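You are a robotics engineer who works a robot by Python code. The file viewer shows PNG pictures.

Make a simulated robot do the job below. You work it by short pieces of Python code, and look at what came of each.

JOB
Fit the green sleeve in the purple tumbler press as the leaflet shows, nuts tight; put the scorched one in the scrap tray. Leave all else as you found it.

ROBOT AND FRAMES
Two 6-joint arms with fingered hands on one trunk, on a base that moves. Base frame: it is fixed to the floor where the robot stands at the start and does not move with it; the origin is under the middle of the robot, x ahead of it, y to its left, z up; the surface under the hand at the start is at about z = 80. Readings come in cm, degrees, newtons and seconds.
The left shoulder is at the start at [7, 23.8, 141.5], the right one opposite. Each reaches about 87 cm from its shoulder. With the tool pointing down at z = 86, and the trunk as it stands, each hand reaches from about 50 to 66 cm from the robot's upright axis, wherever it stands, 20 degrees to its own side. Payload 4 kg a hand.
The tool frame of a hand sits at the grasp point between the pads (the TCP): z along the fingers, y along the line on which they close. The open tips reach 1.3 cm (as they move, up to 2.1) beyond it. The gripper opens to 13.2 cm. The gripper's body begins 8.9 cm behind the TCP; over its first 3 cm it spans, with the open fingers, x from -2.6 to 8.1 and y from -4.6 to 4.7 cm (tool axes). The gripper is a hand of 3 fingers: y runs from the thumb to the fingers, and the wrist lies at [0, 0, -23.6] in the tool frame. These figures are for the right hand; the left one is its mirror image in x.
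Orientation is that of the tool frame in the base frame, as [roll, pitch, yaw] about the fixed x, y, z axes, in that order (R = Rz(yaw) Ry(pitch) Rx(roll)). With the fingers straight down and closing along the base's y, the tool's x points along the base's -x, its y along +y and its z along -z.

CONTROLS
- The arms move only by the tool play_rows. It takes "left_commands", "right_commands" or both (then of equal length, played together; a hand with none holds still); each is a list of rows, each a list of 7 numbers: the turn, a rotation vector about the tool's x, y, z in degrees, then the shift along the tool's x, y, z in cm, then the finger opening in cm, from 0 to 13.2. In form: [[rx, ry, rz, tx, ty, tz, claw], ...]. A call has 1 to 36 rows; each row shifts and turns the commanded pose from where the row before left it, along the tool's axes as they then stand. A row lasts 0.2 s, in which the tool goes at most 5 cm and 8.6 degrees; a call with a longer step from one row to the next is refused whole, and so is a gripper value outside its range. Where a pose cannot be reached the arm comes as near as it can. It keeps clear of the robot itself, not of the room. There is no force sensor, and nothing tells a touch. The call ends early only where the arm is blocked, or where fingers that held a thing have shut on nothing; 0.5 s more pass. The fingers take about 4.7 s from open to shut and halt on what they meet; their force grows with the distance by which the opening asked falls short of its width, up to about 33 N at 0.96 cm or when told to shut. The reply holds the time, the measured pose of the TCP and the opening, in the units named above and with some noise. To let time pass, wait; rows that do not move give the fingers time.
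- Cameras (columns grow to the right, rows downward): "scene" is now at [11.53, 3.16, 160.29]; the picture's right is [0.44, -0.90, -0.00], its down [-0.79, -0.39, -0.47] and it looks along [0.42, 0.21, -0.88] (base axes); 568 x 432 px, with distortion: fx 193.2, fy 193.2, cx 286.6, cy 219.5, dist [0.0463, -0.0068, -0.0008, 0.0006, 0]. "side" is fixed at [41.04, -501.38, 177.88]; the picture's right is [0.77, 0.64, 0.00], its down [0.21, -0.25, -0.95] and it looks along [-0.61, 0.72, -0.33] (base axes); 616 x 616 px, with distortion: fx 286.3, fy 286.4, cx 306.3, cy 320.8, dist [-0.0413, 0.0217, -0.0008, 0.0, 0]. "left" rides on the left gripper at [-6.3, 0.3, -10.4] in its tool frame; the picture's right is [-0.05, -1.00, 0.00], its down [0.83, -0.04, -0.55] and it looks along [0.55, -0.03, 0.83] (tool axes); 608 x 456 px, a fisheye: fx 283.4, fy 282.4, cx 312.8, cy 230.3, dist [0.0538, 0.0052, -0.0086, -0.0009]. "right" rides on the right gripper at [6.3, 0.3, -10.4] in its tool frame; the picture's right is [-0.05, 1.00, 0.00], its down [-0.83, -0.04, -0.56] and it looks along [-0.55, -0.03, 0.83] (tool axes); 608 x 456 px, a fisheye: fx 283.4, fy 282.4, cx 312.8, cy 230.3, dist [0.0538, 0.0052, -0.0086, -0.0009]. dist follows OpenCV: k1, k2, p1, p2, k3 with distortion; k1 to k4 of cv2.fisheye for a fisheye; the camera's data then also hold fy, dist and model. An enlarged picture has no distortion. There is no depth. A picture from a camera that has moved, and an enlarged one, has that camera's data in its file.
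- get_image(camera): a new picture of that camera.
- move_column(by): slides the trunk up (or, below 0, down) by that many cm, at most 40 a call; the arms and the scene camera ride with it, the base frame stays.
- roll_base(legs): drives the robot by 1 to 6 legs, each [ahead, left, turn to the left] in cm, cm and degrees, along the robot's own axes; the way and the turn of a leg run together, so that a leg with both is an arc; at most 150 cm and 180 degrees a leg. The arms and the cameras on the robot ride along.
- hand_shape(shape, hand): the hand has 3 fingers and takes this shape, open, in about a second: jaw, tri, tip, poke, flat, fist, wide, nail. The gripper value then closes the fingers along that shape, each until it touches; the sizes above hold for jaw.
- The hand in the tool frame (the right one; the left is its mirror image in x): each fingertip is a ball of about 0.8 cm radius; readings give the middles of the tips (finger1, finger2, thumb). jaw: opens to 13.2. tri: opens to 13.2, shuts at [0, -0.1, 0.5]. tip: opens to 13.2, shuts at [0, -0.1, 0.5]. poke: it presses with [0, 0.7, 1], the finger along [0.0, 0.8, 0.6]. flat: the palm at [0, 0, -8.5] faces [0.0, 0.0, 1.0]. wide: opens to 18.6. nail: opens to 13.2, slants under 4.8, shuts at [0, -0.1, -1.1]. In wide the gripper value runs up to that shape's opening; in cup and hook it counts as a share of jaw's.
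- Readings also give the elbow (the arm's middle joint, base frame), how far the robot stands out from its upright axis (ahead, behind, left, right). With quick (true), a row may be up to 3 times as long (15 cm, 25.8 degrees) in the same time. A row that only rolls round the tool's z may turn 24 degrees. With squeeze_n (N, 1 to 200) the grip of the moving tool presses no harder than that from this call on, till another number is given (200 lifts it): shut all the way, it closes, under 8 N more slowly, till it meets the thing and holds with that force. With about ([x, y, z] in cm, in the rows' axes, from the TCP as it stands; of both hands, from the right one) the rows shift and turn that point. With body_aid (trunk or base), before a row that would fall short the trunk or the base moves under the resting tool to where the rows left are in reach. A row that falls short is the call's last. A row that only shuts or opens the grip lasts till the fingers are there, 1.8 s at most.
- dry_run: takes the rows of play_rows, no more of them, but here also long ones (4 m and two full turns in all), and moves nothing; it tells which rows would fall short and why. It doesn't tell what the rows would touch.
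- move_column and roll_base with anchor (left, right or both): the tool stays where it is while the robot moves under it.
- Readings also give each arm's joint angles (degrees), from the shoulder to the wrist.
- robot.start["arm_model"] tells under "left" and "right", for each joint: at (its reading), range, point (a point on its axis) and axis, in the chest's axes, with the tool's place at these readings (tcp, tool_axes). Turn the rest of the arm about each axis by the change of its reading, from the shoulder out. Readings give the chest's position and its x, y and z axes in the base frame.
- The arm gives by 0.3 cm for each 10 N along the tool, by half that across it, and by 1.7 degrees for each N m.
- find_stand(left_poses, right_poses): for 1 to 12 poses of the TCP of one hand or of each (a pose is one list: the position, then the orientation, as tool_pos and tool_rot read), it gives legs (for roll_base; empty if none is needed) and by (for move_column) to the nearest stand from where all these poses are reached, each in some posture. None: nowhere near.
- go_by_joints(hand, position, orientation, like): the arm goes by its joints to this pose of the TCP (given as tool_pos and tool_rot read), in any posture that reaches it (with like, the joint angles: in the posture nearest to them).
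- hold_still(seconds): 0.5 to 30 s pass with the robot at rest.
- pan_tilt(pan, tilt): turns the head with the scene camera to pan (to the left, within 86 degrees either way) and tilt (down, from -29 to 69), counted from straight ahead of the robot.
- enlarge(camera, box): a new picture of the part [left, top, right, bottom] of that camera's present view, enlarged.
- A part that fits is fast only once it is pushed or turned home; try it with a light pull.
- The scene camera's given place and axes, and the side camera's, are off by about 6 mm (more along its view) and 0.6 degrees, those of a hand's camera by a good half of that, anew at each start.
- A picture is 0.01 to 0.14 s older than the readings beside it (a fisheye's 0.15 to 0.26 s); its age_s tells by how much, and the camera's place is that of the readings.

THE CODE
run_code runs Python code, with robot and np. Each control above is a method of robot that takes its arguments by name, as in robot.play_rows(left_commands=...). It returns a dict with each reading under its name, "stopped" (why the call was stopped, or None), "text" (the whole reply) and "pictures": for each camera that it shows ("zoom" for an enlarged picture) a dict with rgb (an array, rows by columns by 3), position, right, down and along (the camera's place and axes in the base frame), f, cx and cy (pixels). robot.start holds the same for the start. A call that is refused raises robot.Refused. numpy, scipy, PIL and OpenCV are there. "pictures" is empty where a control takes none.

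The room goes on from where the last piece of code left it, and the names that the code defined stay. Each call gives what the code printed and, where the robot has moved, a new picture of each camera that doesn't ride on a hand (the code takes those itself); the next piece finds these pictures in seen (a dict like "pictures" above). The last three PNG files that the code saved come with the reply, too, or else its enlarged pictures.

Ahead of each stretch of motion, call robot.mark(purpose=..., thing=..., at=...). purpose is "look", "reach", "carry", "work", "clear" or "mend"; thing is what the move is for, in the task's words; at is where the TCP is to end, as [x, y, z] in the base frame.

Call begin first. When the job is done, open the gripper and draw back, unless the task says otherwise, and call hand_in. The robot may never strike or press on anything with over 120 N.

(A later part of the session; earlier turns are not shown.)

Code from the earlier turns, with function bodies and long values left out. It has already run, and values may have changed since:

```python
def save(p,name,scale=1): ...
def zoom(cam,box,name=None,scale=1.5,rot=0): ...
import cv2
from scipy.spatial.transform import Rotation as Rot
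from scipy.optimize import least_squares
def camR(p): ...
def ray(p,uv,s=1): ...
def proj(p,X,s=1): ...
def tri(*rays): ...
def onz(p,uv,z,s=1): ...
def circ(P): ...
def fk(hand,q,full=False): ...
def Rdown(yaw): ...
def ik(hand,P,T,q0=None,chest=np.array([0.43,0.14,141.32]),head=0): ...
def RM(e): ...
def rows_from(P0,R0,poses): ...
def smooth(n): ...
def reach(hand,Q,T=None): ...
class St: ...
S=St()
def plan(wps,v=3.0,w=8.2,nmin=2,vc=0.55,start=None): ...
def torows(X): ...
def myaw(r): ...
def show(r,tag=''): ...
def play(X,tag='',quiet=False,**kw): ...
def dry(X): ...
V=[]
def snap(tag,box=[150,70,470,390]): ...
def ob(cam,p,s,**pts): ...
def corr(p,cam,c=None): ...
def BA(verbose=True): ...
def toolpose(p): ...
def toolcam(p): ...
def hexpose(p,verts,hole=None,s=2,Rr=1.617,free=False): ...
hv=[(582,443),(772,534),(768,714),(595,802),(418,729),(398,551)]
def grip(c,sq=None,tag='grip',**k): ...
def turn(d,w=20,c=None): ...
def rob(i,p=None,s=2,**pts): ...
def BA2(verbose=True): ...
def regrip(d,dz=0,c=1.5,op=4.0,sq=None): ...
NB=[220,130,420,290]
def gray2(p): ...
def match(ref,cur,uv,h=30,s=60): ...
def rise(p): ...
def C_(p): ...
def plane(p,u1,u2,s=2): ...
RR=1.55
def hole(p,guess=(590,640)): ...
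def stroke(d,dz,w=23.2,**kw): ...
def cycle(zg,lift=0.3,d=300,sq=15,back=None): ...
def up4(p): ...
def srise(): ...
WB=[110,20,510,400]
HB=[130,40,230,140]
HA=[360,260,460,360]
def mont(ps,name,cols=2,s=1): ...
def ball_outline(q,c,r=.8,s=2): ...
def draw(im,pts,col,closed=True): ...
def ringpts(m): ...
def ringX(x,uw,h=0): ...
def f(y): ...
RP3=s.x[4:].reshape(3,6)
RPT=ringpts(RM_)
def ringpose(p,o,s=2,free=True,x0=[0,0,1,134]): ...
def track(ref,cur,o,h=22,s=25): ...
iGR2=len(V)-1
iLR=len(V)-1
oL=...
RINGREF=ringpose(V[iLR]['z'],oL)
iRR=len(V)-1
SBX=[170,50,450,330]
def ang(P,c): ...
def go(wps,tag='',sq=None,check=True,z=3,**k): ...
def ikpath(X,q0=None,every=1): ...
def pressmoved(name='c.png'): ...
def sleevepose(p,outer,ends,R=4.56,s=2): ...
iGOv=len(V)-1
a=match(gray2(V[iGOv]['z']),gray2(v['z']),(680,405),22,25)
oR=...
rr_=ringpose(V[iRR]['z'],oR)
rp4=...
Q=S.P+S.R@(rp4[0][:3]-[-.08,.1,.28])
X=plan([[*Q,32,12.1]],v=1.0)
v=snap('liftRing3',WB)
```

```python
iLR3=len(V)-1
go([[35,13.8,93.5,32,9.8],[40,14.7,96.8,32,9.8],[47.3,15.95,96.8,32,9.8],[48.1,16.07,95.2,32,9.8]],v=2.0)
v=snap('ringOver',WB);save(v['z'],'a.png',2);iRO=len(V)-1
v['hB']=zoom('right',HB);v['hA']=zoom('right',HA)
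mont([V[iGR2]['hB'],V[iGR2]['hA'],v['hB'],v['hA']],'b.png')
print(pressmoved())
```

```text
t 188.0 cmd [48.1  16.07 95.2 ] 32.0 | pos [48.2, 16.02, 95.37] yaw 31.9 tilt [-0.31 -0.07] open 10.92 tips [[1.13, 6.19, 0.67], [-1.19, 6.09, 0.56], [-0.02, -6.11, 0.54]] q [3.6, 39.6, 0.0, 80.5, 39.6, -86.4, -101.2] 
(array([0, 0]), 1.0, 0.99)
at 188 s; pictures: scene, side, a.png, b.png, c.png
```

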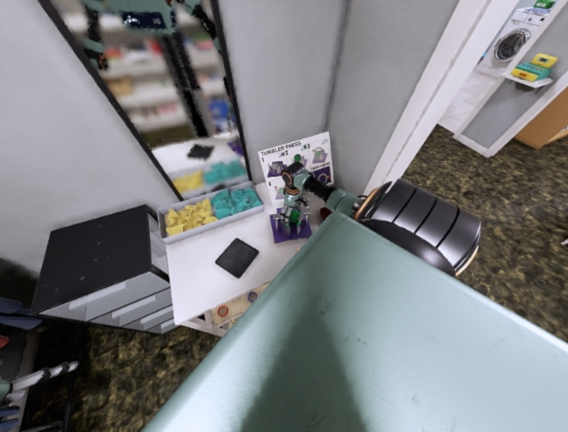

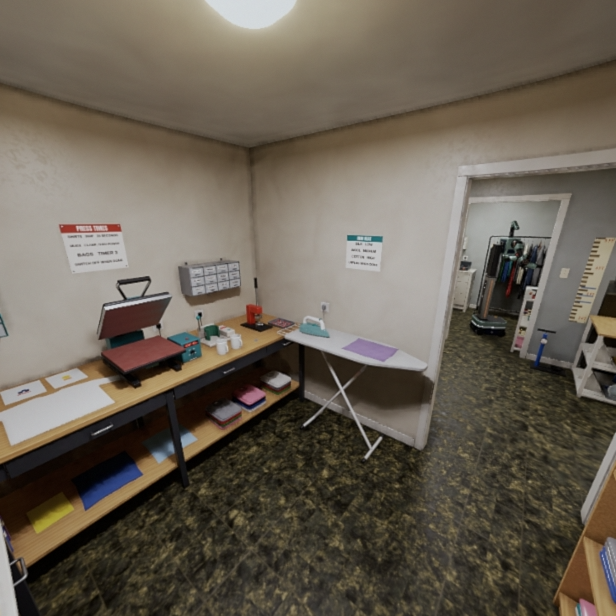

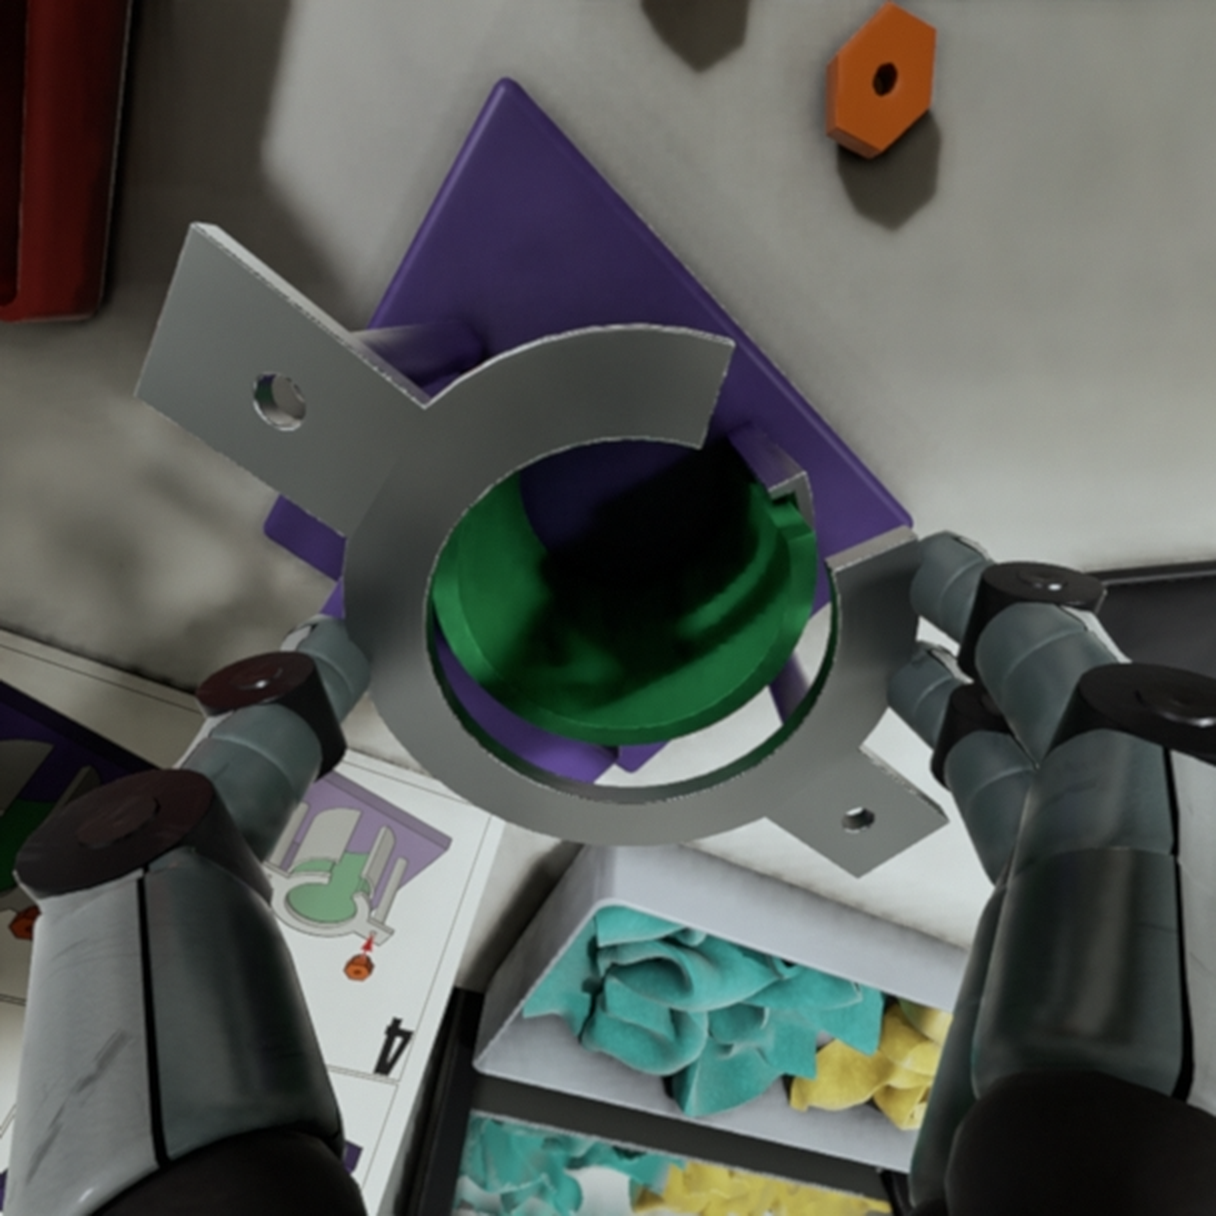

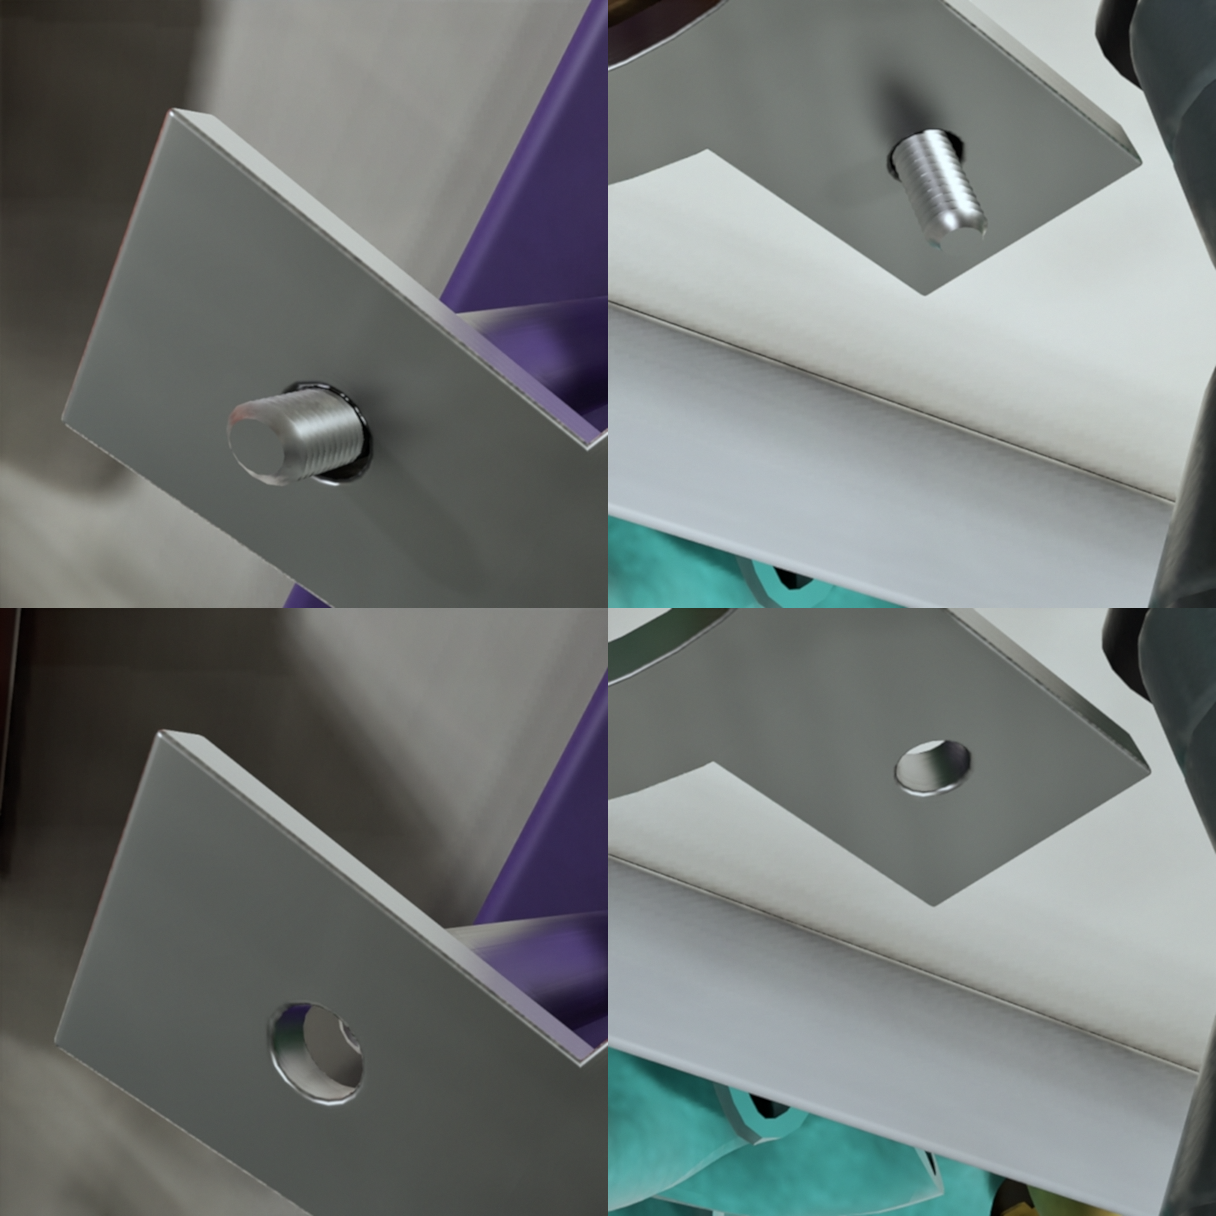

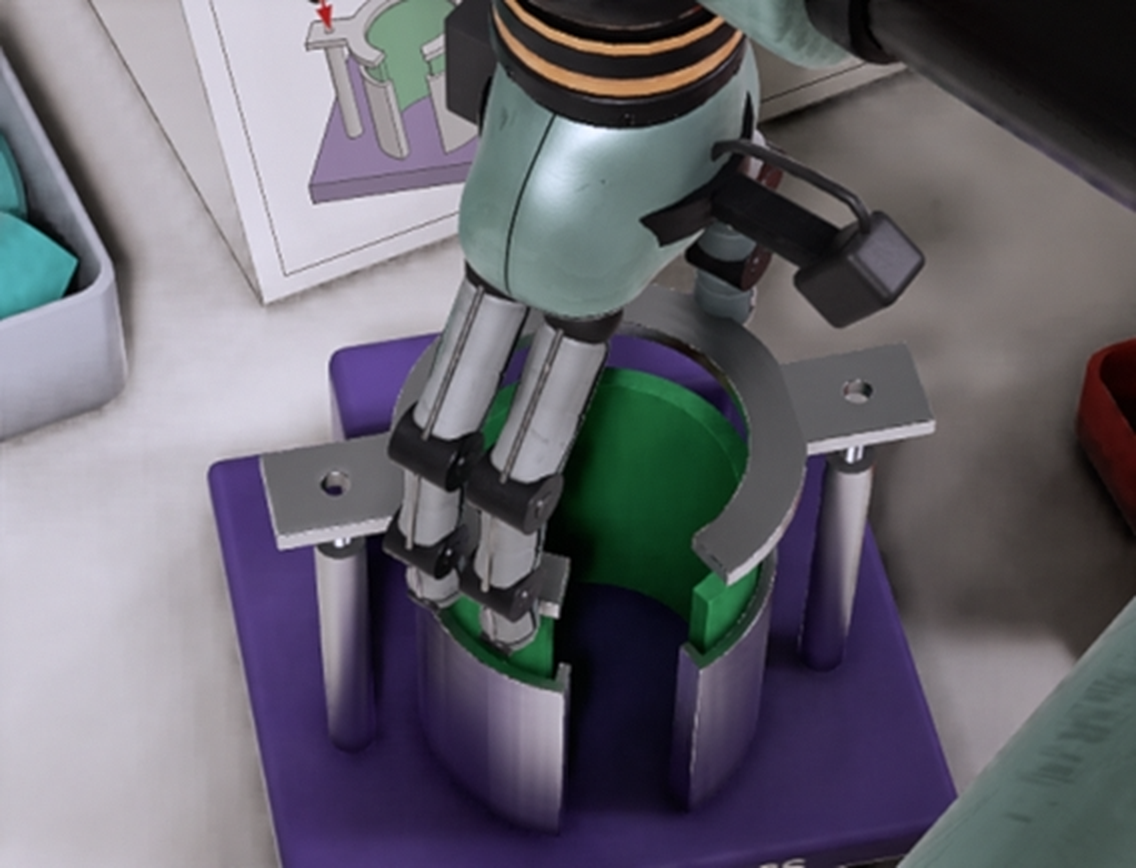

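```python
iS=[i for i,v in enumerate(V) if v['tag']=='slip'][0]
def subtrack(ref,cur,uv,h=20,s=18):
    A=cv2.resize(ref['rgb'],None,fx=6,fy=6,interpolation=cv2.INTER_CUBIC);B=cv2.resize(cur['rgb'],None,fx=6,fy=6,interpolation=cv2.INTER_CUBIC)
    d,m=match(A,B,(int(uv[0]*3),int(uv[1]*3)),h*3,s*3);return np.array(uv)+d/3,m
feats=[((506,72),13.1,20),((913,522),13.1,10),((263,527),13.1,12),((800,474),5.35,10),((890,72),13.4,20),((610,905),9.5,18),((478,1068),9.5,20),((357,967),10,20),((470,325),13.1,14),((395,1045),7,25)]
q=toolcam(V[iS]['z'])
def rel(cur):
    P=[];U=[]
    for uv,z,h in feats:
        u,m=subtrack(V[iS]['z'],cur,uv,h)
        if m>.9: P.append(onz(q,uv,z,2));U.append(u)
    P=np.array(P);U=np.array(U)
    T=lambda x,P:Rot.from_rotvec(np.radians(x[3:])).apply(P)+x[:3]
    s=least_squares(lambda x:(proj(q,T(x,P),2)-U).ravel(),np.zeros(6),loss='soft_l1',f_scale=.5)
    print(len(P),s.x,np.abs(s.fun).max().round(1));return lambda P:T(s.x,P)
hb,ha=ringX(RP3[2],[RPT['hB'],RPT['hA']])
sb=onz(toolcam(V[iS]['hB']),(359,412),hb[2]-1.15);sa=onz(toolcam(V[iS]['hA']),(358,270),ha[2]-1.1)
for i,uB,uA in ((iLR,(322,437),(317,156)),(iRO,(316,446),(325,160))):
    T=rel(V[i]['z'])
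    qb,qa=toolcam(V[i]['hB']),toolcam(V[i]['hA'])
    o=oL if i==iLR else dict(rtf=(193,224),rtb=(135,393),rtfi=(426,409),rtbi=(346,539),ro=(735,344),ri=(702,448),li=(833,574),ltfi=(861,746),ltf=(949,820),ltb=(859,878),ltbi=(768,817))
    x,e=ringpose(V[i]['z'],o);print(x,e)
    zb,za=ringX(x,[RPT['hB'],RPT['hA']])[:,2]
    b=onz(qb,uB,zb);a=onz(qa,uA,za);print('stud-hole B',T(sb)-b,'A',T(sa)-a,np.linalg.norm(a-b),np.linalg.norm(sa-sb))
```

```text
9 [ 0.01  0.07  0.07  0.   -0.07 -0.03] 0.7
[ -0.08   0.12   0.32 133.34   0.48   0.5 ] 1.6
stud-hole B [0.11 0.05 0.91] A [0.01 0.01 0.92] 14.433591196460727 14.468674040910269
8 [-0.06 -0.11  0.17 -0.3  -0.25 -0.13] 0.8
[ -0.09   0.12   0.25 132.87   0.72   0.22] 1.4
stud-hole B [ 0.08 -0.09  1.11] A [-0.06 -0.22  1.04] 14.460113343869237 14.468674040910269
at 188 s; pictures: none, as the robot has not moved
```

```python
go([[48.14,15.97,94.85,31.25,9.8]],v=.3)
v=snap('ringOver2',WB);iRO2=len(V)-1
v['hB']=zoom('right',HB);v['hA']=zoom('right',HA)
T=rel(v['z']);print('stud-hole B',T(sb)-b,'A',T(sa)-a)
mont([v['hB'],v['hA']],'b.png')
zoom('scene',[270,200,312,228],'c.png',2.5)
```

```text
t 189.1 cmd [48.14 15.97 94.85] 31.2 | pos [48.15, 16.04, 95.04] yaw 31.2 tilt [-0.31 -0.07] open 10.92 tips [[1.13, 6.19, 0.67], [-1.19, 6.09, 0.56], [-0.02, -6.11, 0.54]] q [3.9, 39.3, 0.0, 79.5, 39.3, -86.0, -101.2] 
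9 [-0.05  0.12 -0.22  0.01 -0.34 -0.64] 1.3
stud-hole B [0.05 0.09 0.7 ] A [-0.01  0.05  0.67]
at 189 s; pictures: scene, side, b.png, c.png
```

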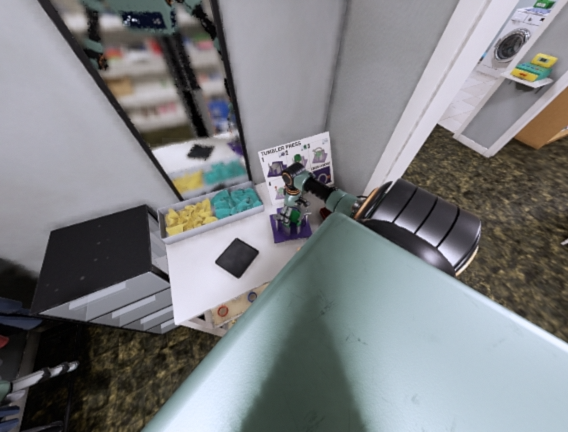

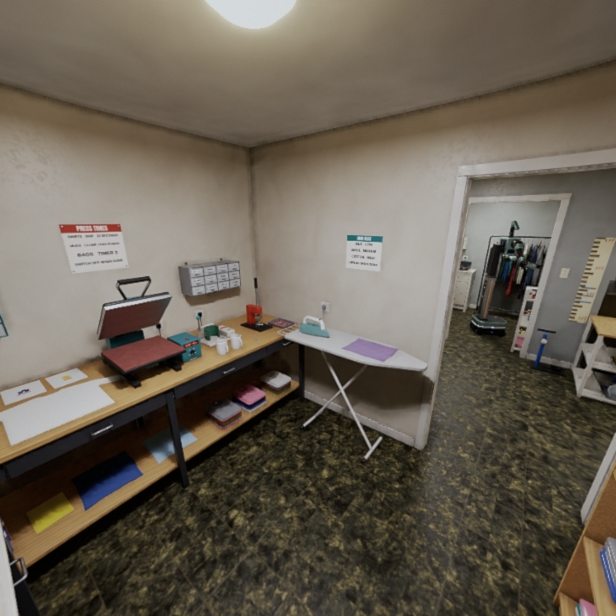

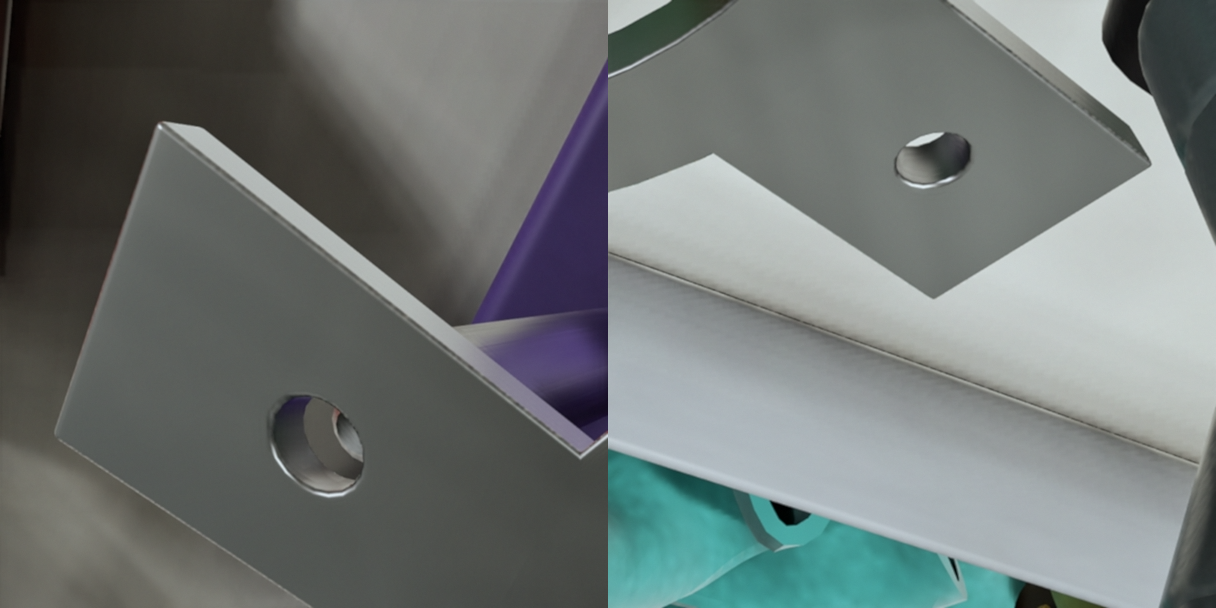

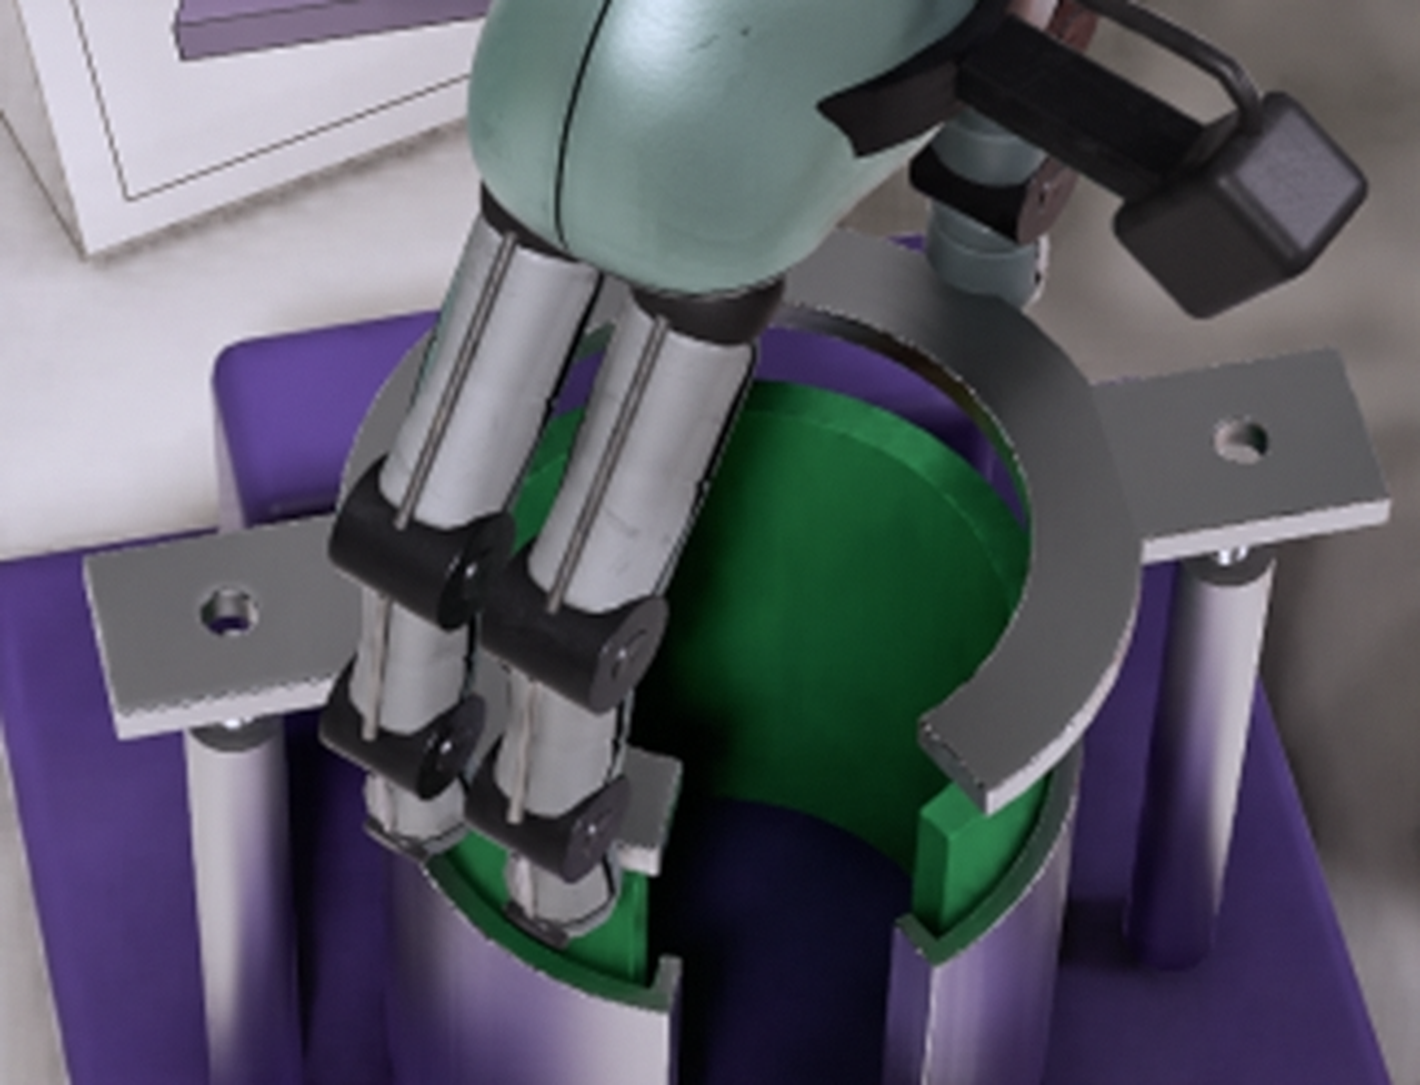

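```python
go([[48.10,16.0,94.75,31.1,9.8],[48.10,16.0,94.05,31.1,9.8]],v=.25,z=2)
v=snap('ringIn',WB);v['hB']=zoom('right',HB);v['hA']=zoom('right',HA)
mont([v['hB'],v['hA']],'b.png')
```

```text
t 190.4 cmd [48.1  16.   94.05] 31.1 | pos [48.12, 15.85, 94.23] yaw 31.3 tilt [-0.31 -0.07] open 10.94 tips [[1.13, 6.19, 0.67], [-1.19, 6.09, 0.56], [-0.02, -6.11, 0.54]] q [4.0, 38.5, 0.0, 78.5, 38.6, -85.2, -101.8]
at 190 s; pictures: scene, side, b.png
```

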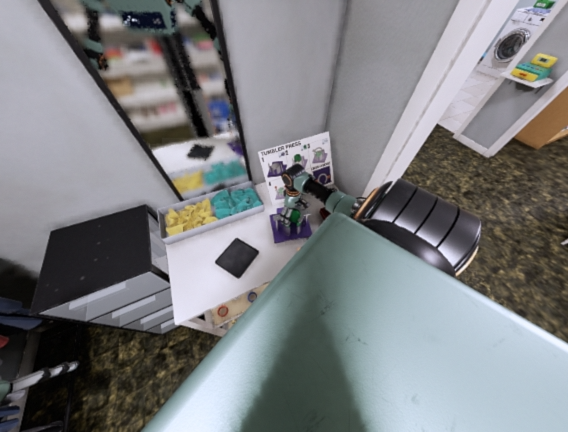

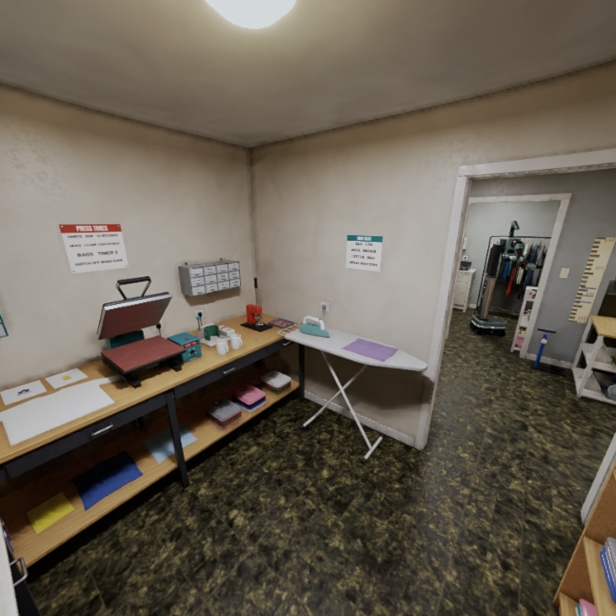

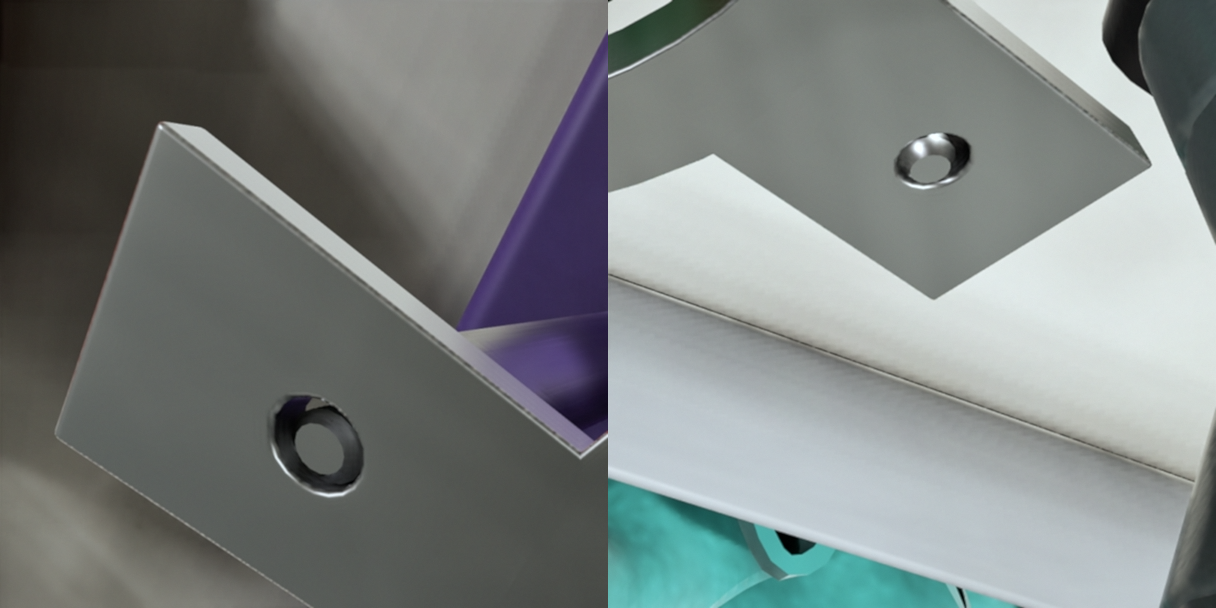

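```python
go([[48.10,16.0,92.8,31.1,9.8]],v=.4,z=1)
robot.mark(purpose='clear',thing='clamp ring',at=[48.1,16.0,96.5])
play([[48.10,16.0,92.85,31.1,11.4],[48.10,16.0,92.85,31.1,12.3]])
v=snap('ringSeated',WB);v['hB']=zoom('right',HB);v['hA']=zoom('right',HA);iSeat=len(V)-1
mont([v['hB'],v['hA']],'b.png')
hA=hexpose(V[iLR3]['z'],[(737,631),(793,649),(799,702),(750,732),(695,718),(685,667)],(744,685),Rr=RR);print(hA)
q=toolcam(V[iLR3]['z']);PA=V[iLR3]['P']+Rdown(32)@hA[0][:3];PBn=V[iLR3]['P']+Rdown(32)@onz(q,(467,541),hA[0][2],2);print(PA,PBn)
yA=32-hA[0][3]
robot.mark(purpose='reach',thing='left nut',at=[float(PA[0]),float(PA[1]),81.8])
go([[48.1,16.0,95,31.1,12.2],[46.5,16.2,96.8,32,11],[39,16.8,96,35,8.3],[35.5,PA[1],91,39,5.8],[PA[0],PA[1],83.6,yA,4.2]],v=2.3)
v=snap('abovePA',NB);save(v['z'],'a.png',2)
print(pressmoved())
```

```text
t 191.6 cmd [48.1 16.  92.8] 31.1 | pos [48.08, 16.06, 93.09] yaw 31.4 tilt [-0.29 -0.29] open 10.88 tips [[1.13, 6.19, 0.67], [-1.19, 6.09, 0.56], [-0.02, -6.11, 0.54]] q [4.6, 37.2, 0.0, 76.1, 37.3, -83.7, -103.0] 
 t 193.2 cmd [48.1  16.   92.85] 31.1 | pos [48.01, 15.86, 93.01] yaw 31.3 tilt [-0.34 -0.21] open 12.28 tips [[1.22, 6.93, 0.46], [-1.18, 6.93, 0.52], [-0.03, -7.09, 0.42]] q [4.5, 37.2, 0.0, 76.0, 37.4, -83.6, -103.1] 
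(array([-2.44,  2.84,  2.61, -9.08]), 1.0)
[34.95 17.18 81.59] [34.81  9.73 81.59]
 t 197.0 cmd [34.95 17.18 83.6 ] 41.1 | pos [34.99, 17.13, 83.58] yaw 40.8 tilt [-0.05  0.22] open 4.22 tips [[1.26, 2.76, 0.5], [-1.22, 2.91, 0.5], [0.0, -3.0, 0.39]] q [-15.6, 30.1, 0.0, 85.4, 31.0, -70.4, -106.5] 
(array([0, 0]), 1.0, 0.99)
at 197 s; pictures: scene, side, b.png, a.png, c.png
```

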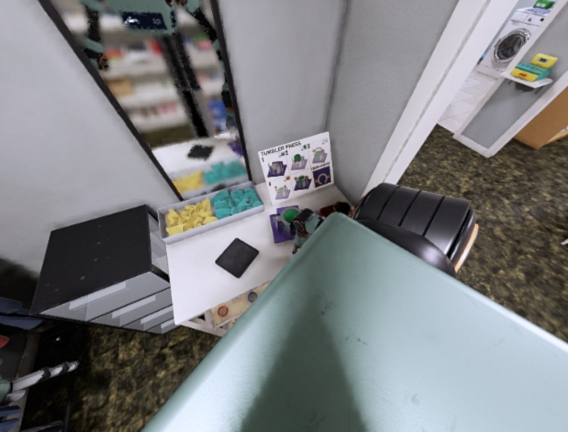

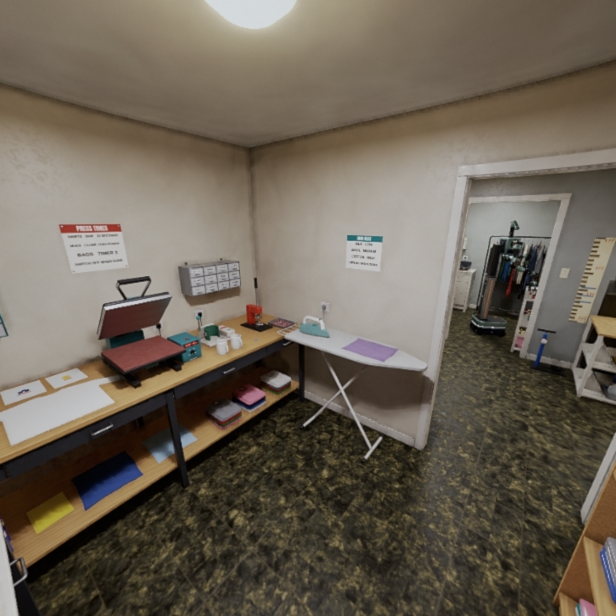

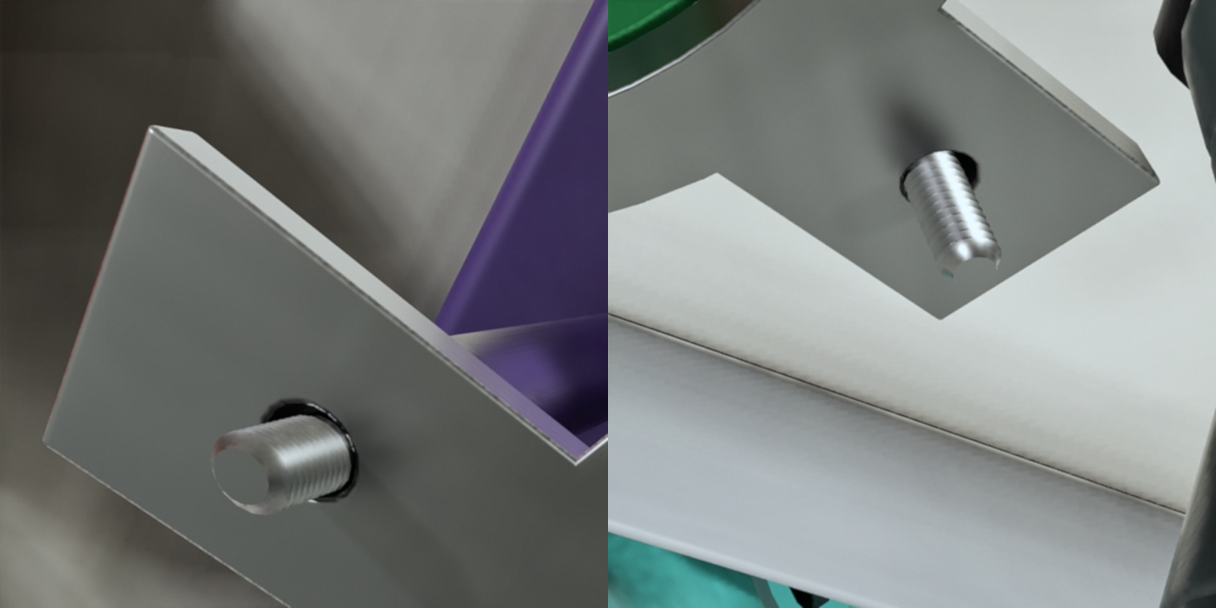

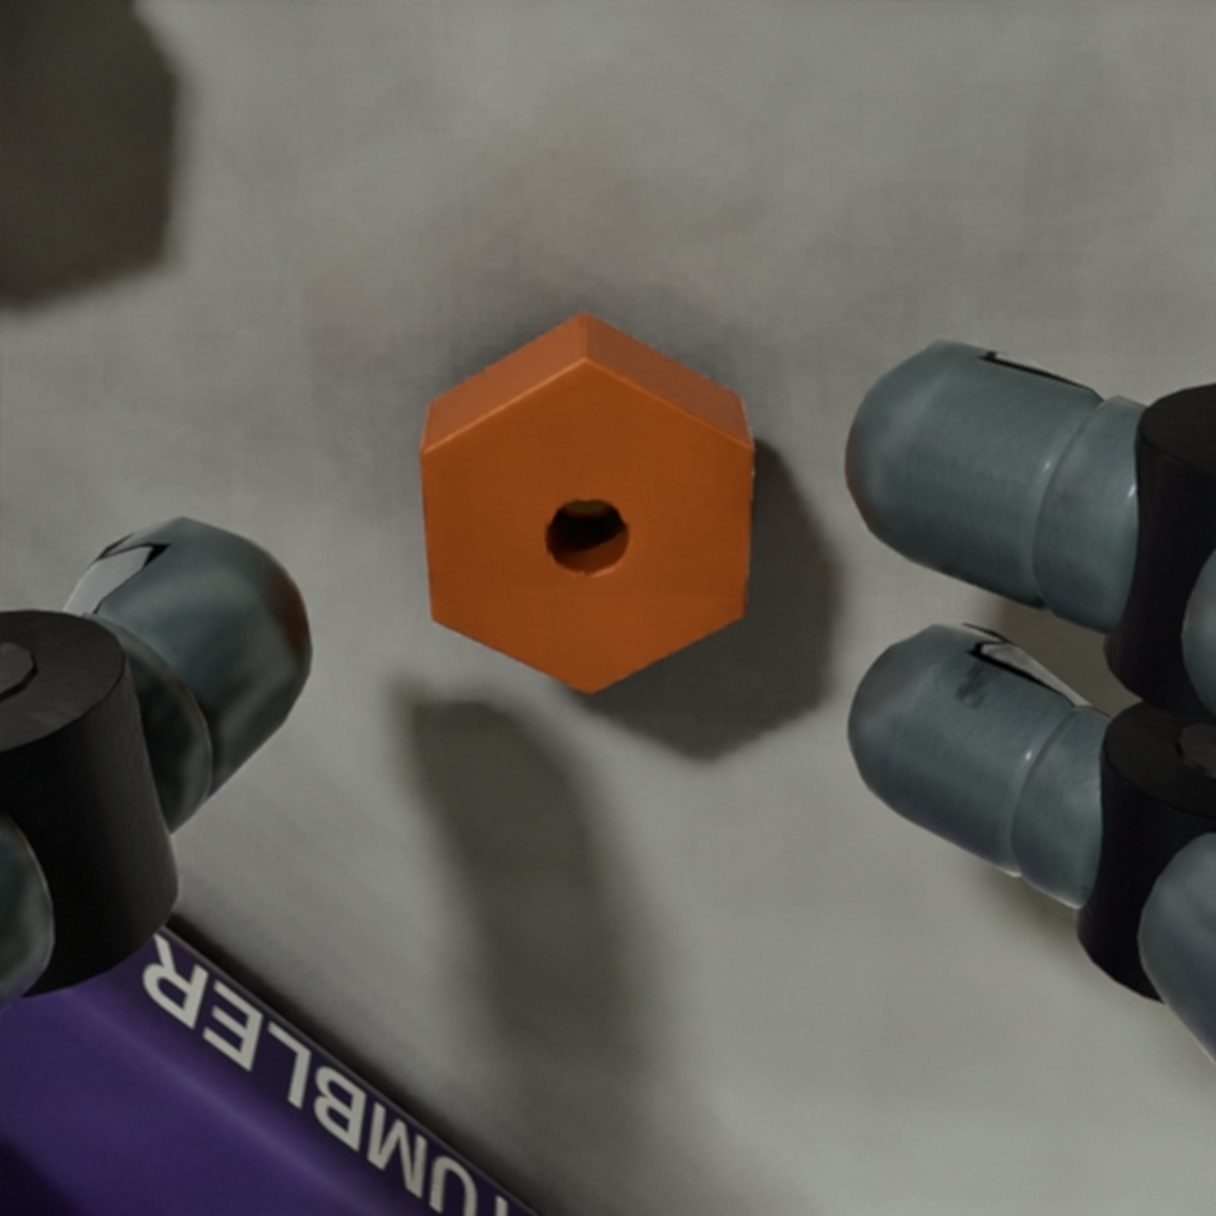

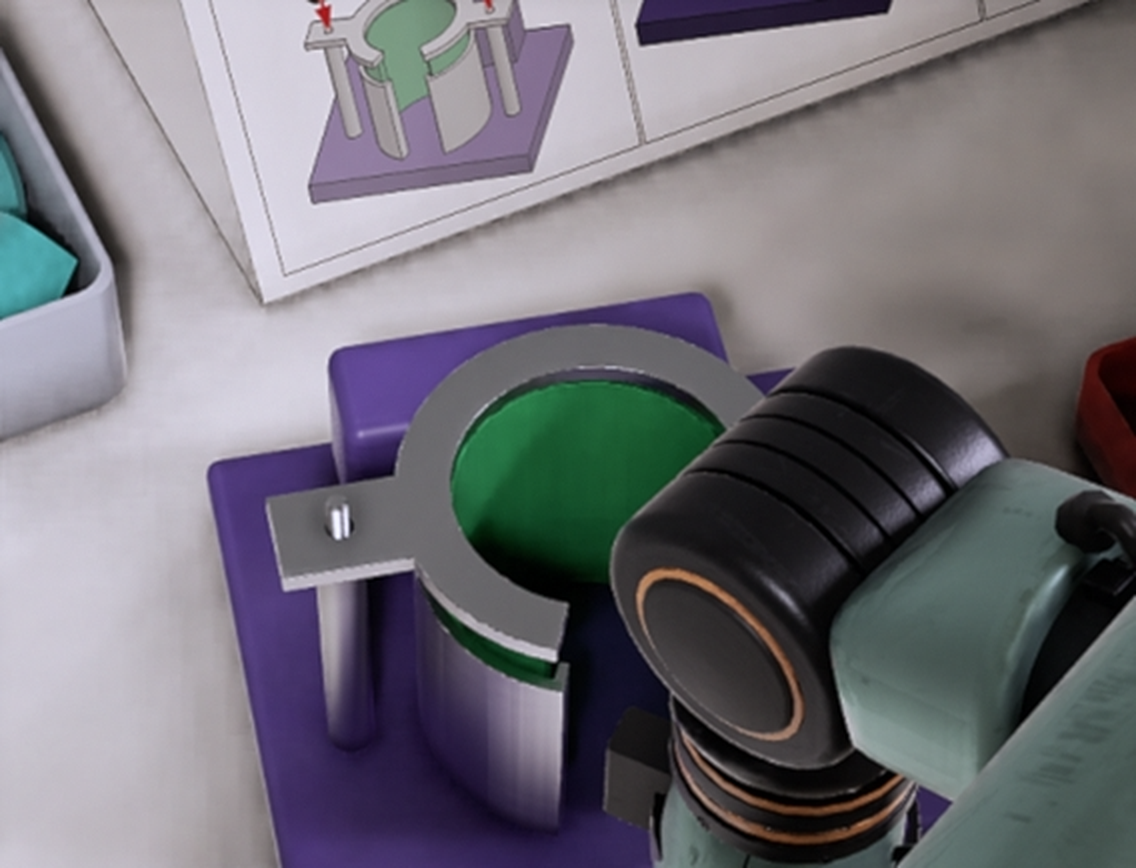

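```python
h=hexpose(V[-1]['z'],[(587,358),(754,447),(746,614),(590,694),(432,617),(420,453)],(587,537),Rr=RR);print(h)
href=hexpose(V[3]['z'],[(584,438),(602,803),(402,548)],(592,635),Rr=RR);print(href, hexpose(V[2]['z'],hv,(588,637),Rr=RR))
Q=S.P+S.R@(h[0][:3]-[-.05,.06,.08]);yw=S.yaw-h[0][3];print(Q,yw);assert abs(Q[2]-81.75)<.3
X=plan([[*Q,yw,3.7]],v=.8)
play(np.vstack([X,X[-1],[*Q,yw,1.5],[*Q,yw,1.5]]),squeeze_n=8)
v=snap('gripPA',NB);save(v['z'],'a.png',2)
```

```text
(array([-0.11,  0.09,  2.04,  2.09]), 1.1)
(array([-0.05,  0.11,  0.29,  0.1 ]), 0.7) (array([-0.1 ,  0.08,  0.36,  0.39]), 1.2)
[34.98 17.24 81.64] 38.9879615472904
 t 199.8 cmd [34.98 17.24 81.64] 39.0 | pos [34.99, 17.22, 81.78] yaw 39.0 tilt [ 0.13 -0.16] open 2.19 tips [[1.21, 1.88, 0.45], [-1.24, 1.94, 0.58], [0.01, -1.86, 0.4]] q [-13.8, 27.7, 0.0, 80.8, 28.9, -68.0, -106.7]
at 200 s; pictures: scene, side, a.png
```

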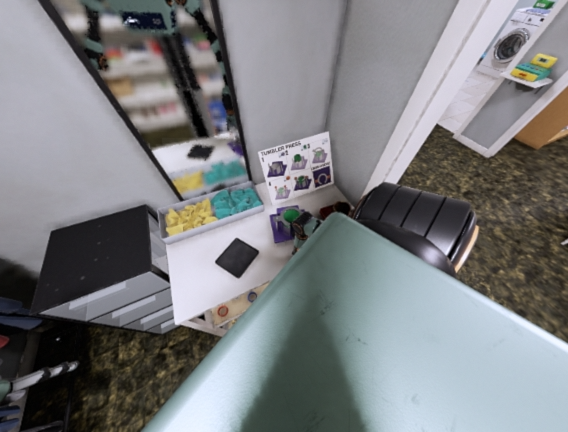

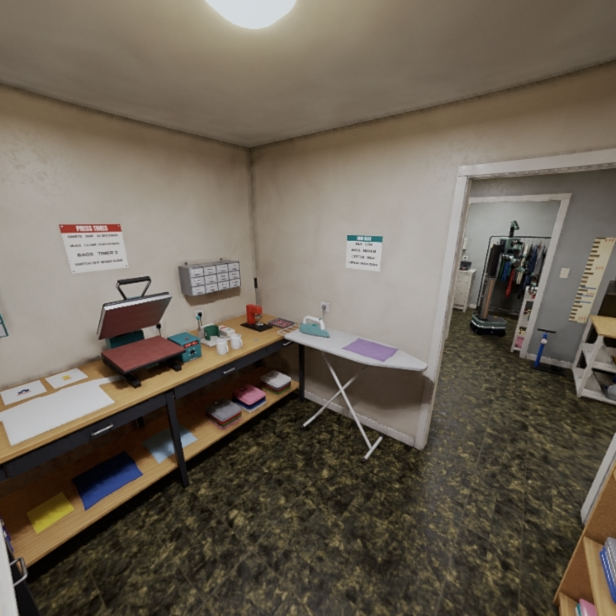

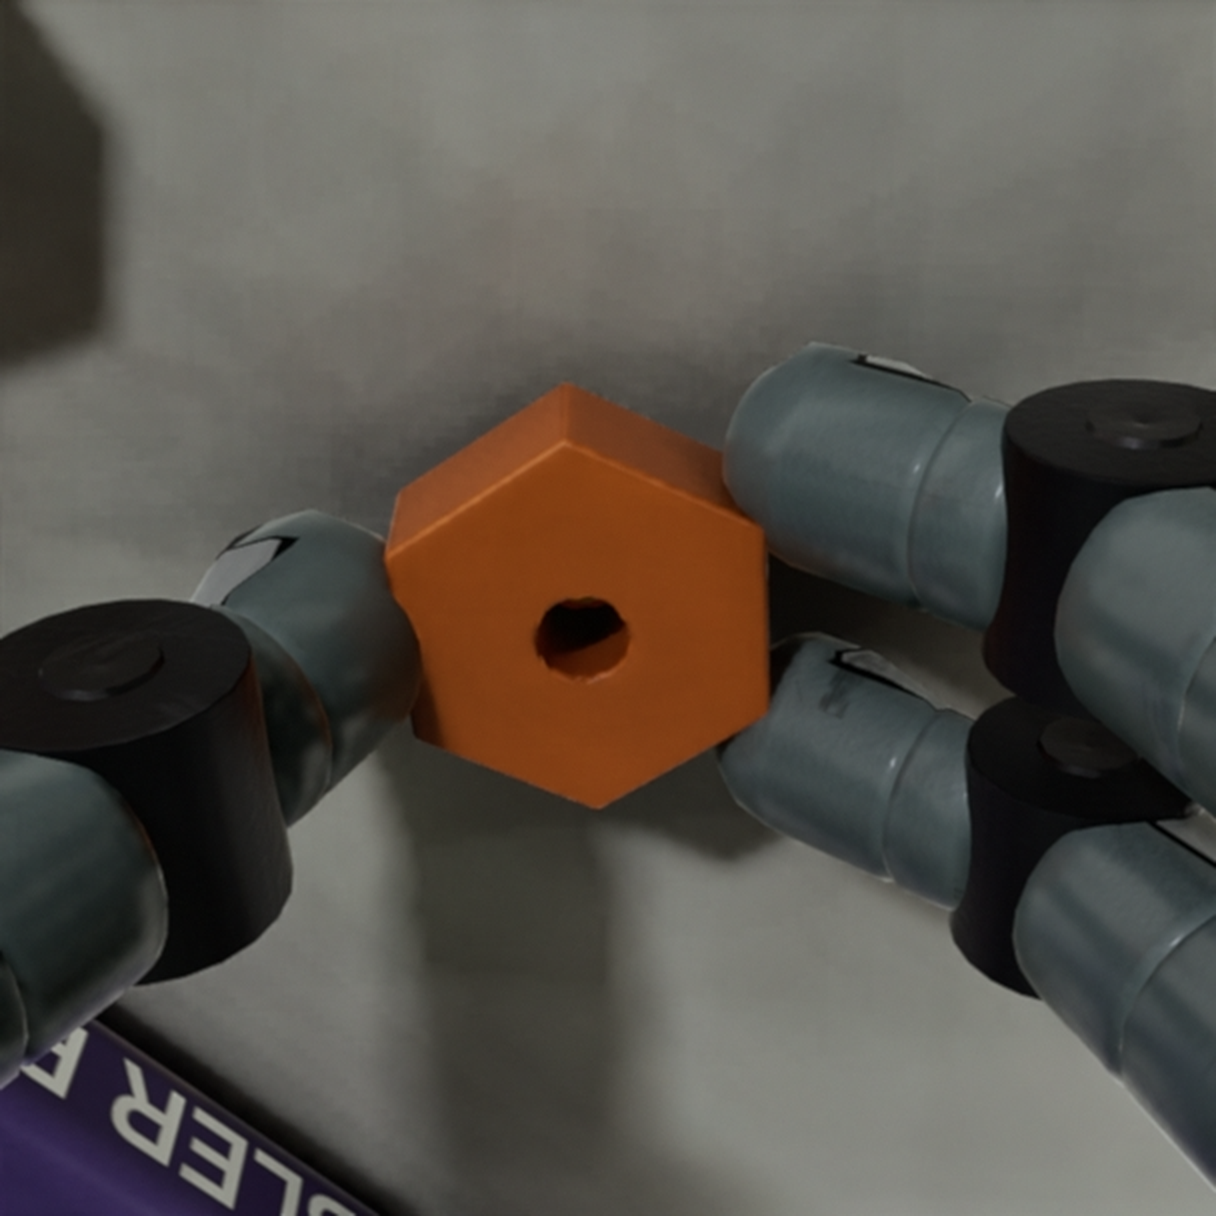

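```python
robot.mark(purpose='carry',thing='left nut',at=[49.58,23.21,95.0])
go([[35,17.3,84.5,42,1.5],[37.5,19.5,95,60,1.5],[44,22.3,100.6,80,1.5],[49.6,23.2,100,90.7,1.5]],v=2.5)
NB2=[200,70,440,290]
v=snap('overStudA',NB2);save(v['z'],'a.png',2);iSA=len(V)-1
v['n']=zoom('right',NB,'b.png',2)
```

```text
t 203.4 cmd [ 49.6  23.2 100. ] 90.7 | pos [49.64, 23.36, 100.16] yaw 90.5 tilt [ 0.2 -0.2] open 2.17 tips [[1.21, 1.88, 0.45], [-1.24, 1.94, 0.58], [0.01, -1.86, 0.4]] q [11.6, 32.1, 0.0, 85.8, 31.5, -97.8, -156.0]
at 203 s; pictures: scene, side, a.png, b.png
```

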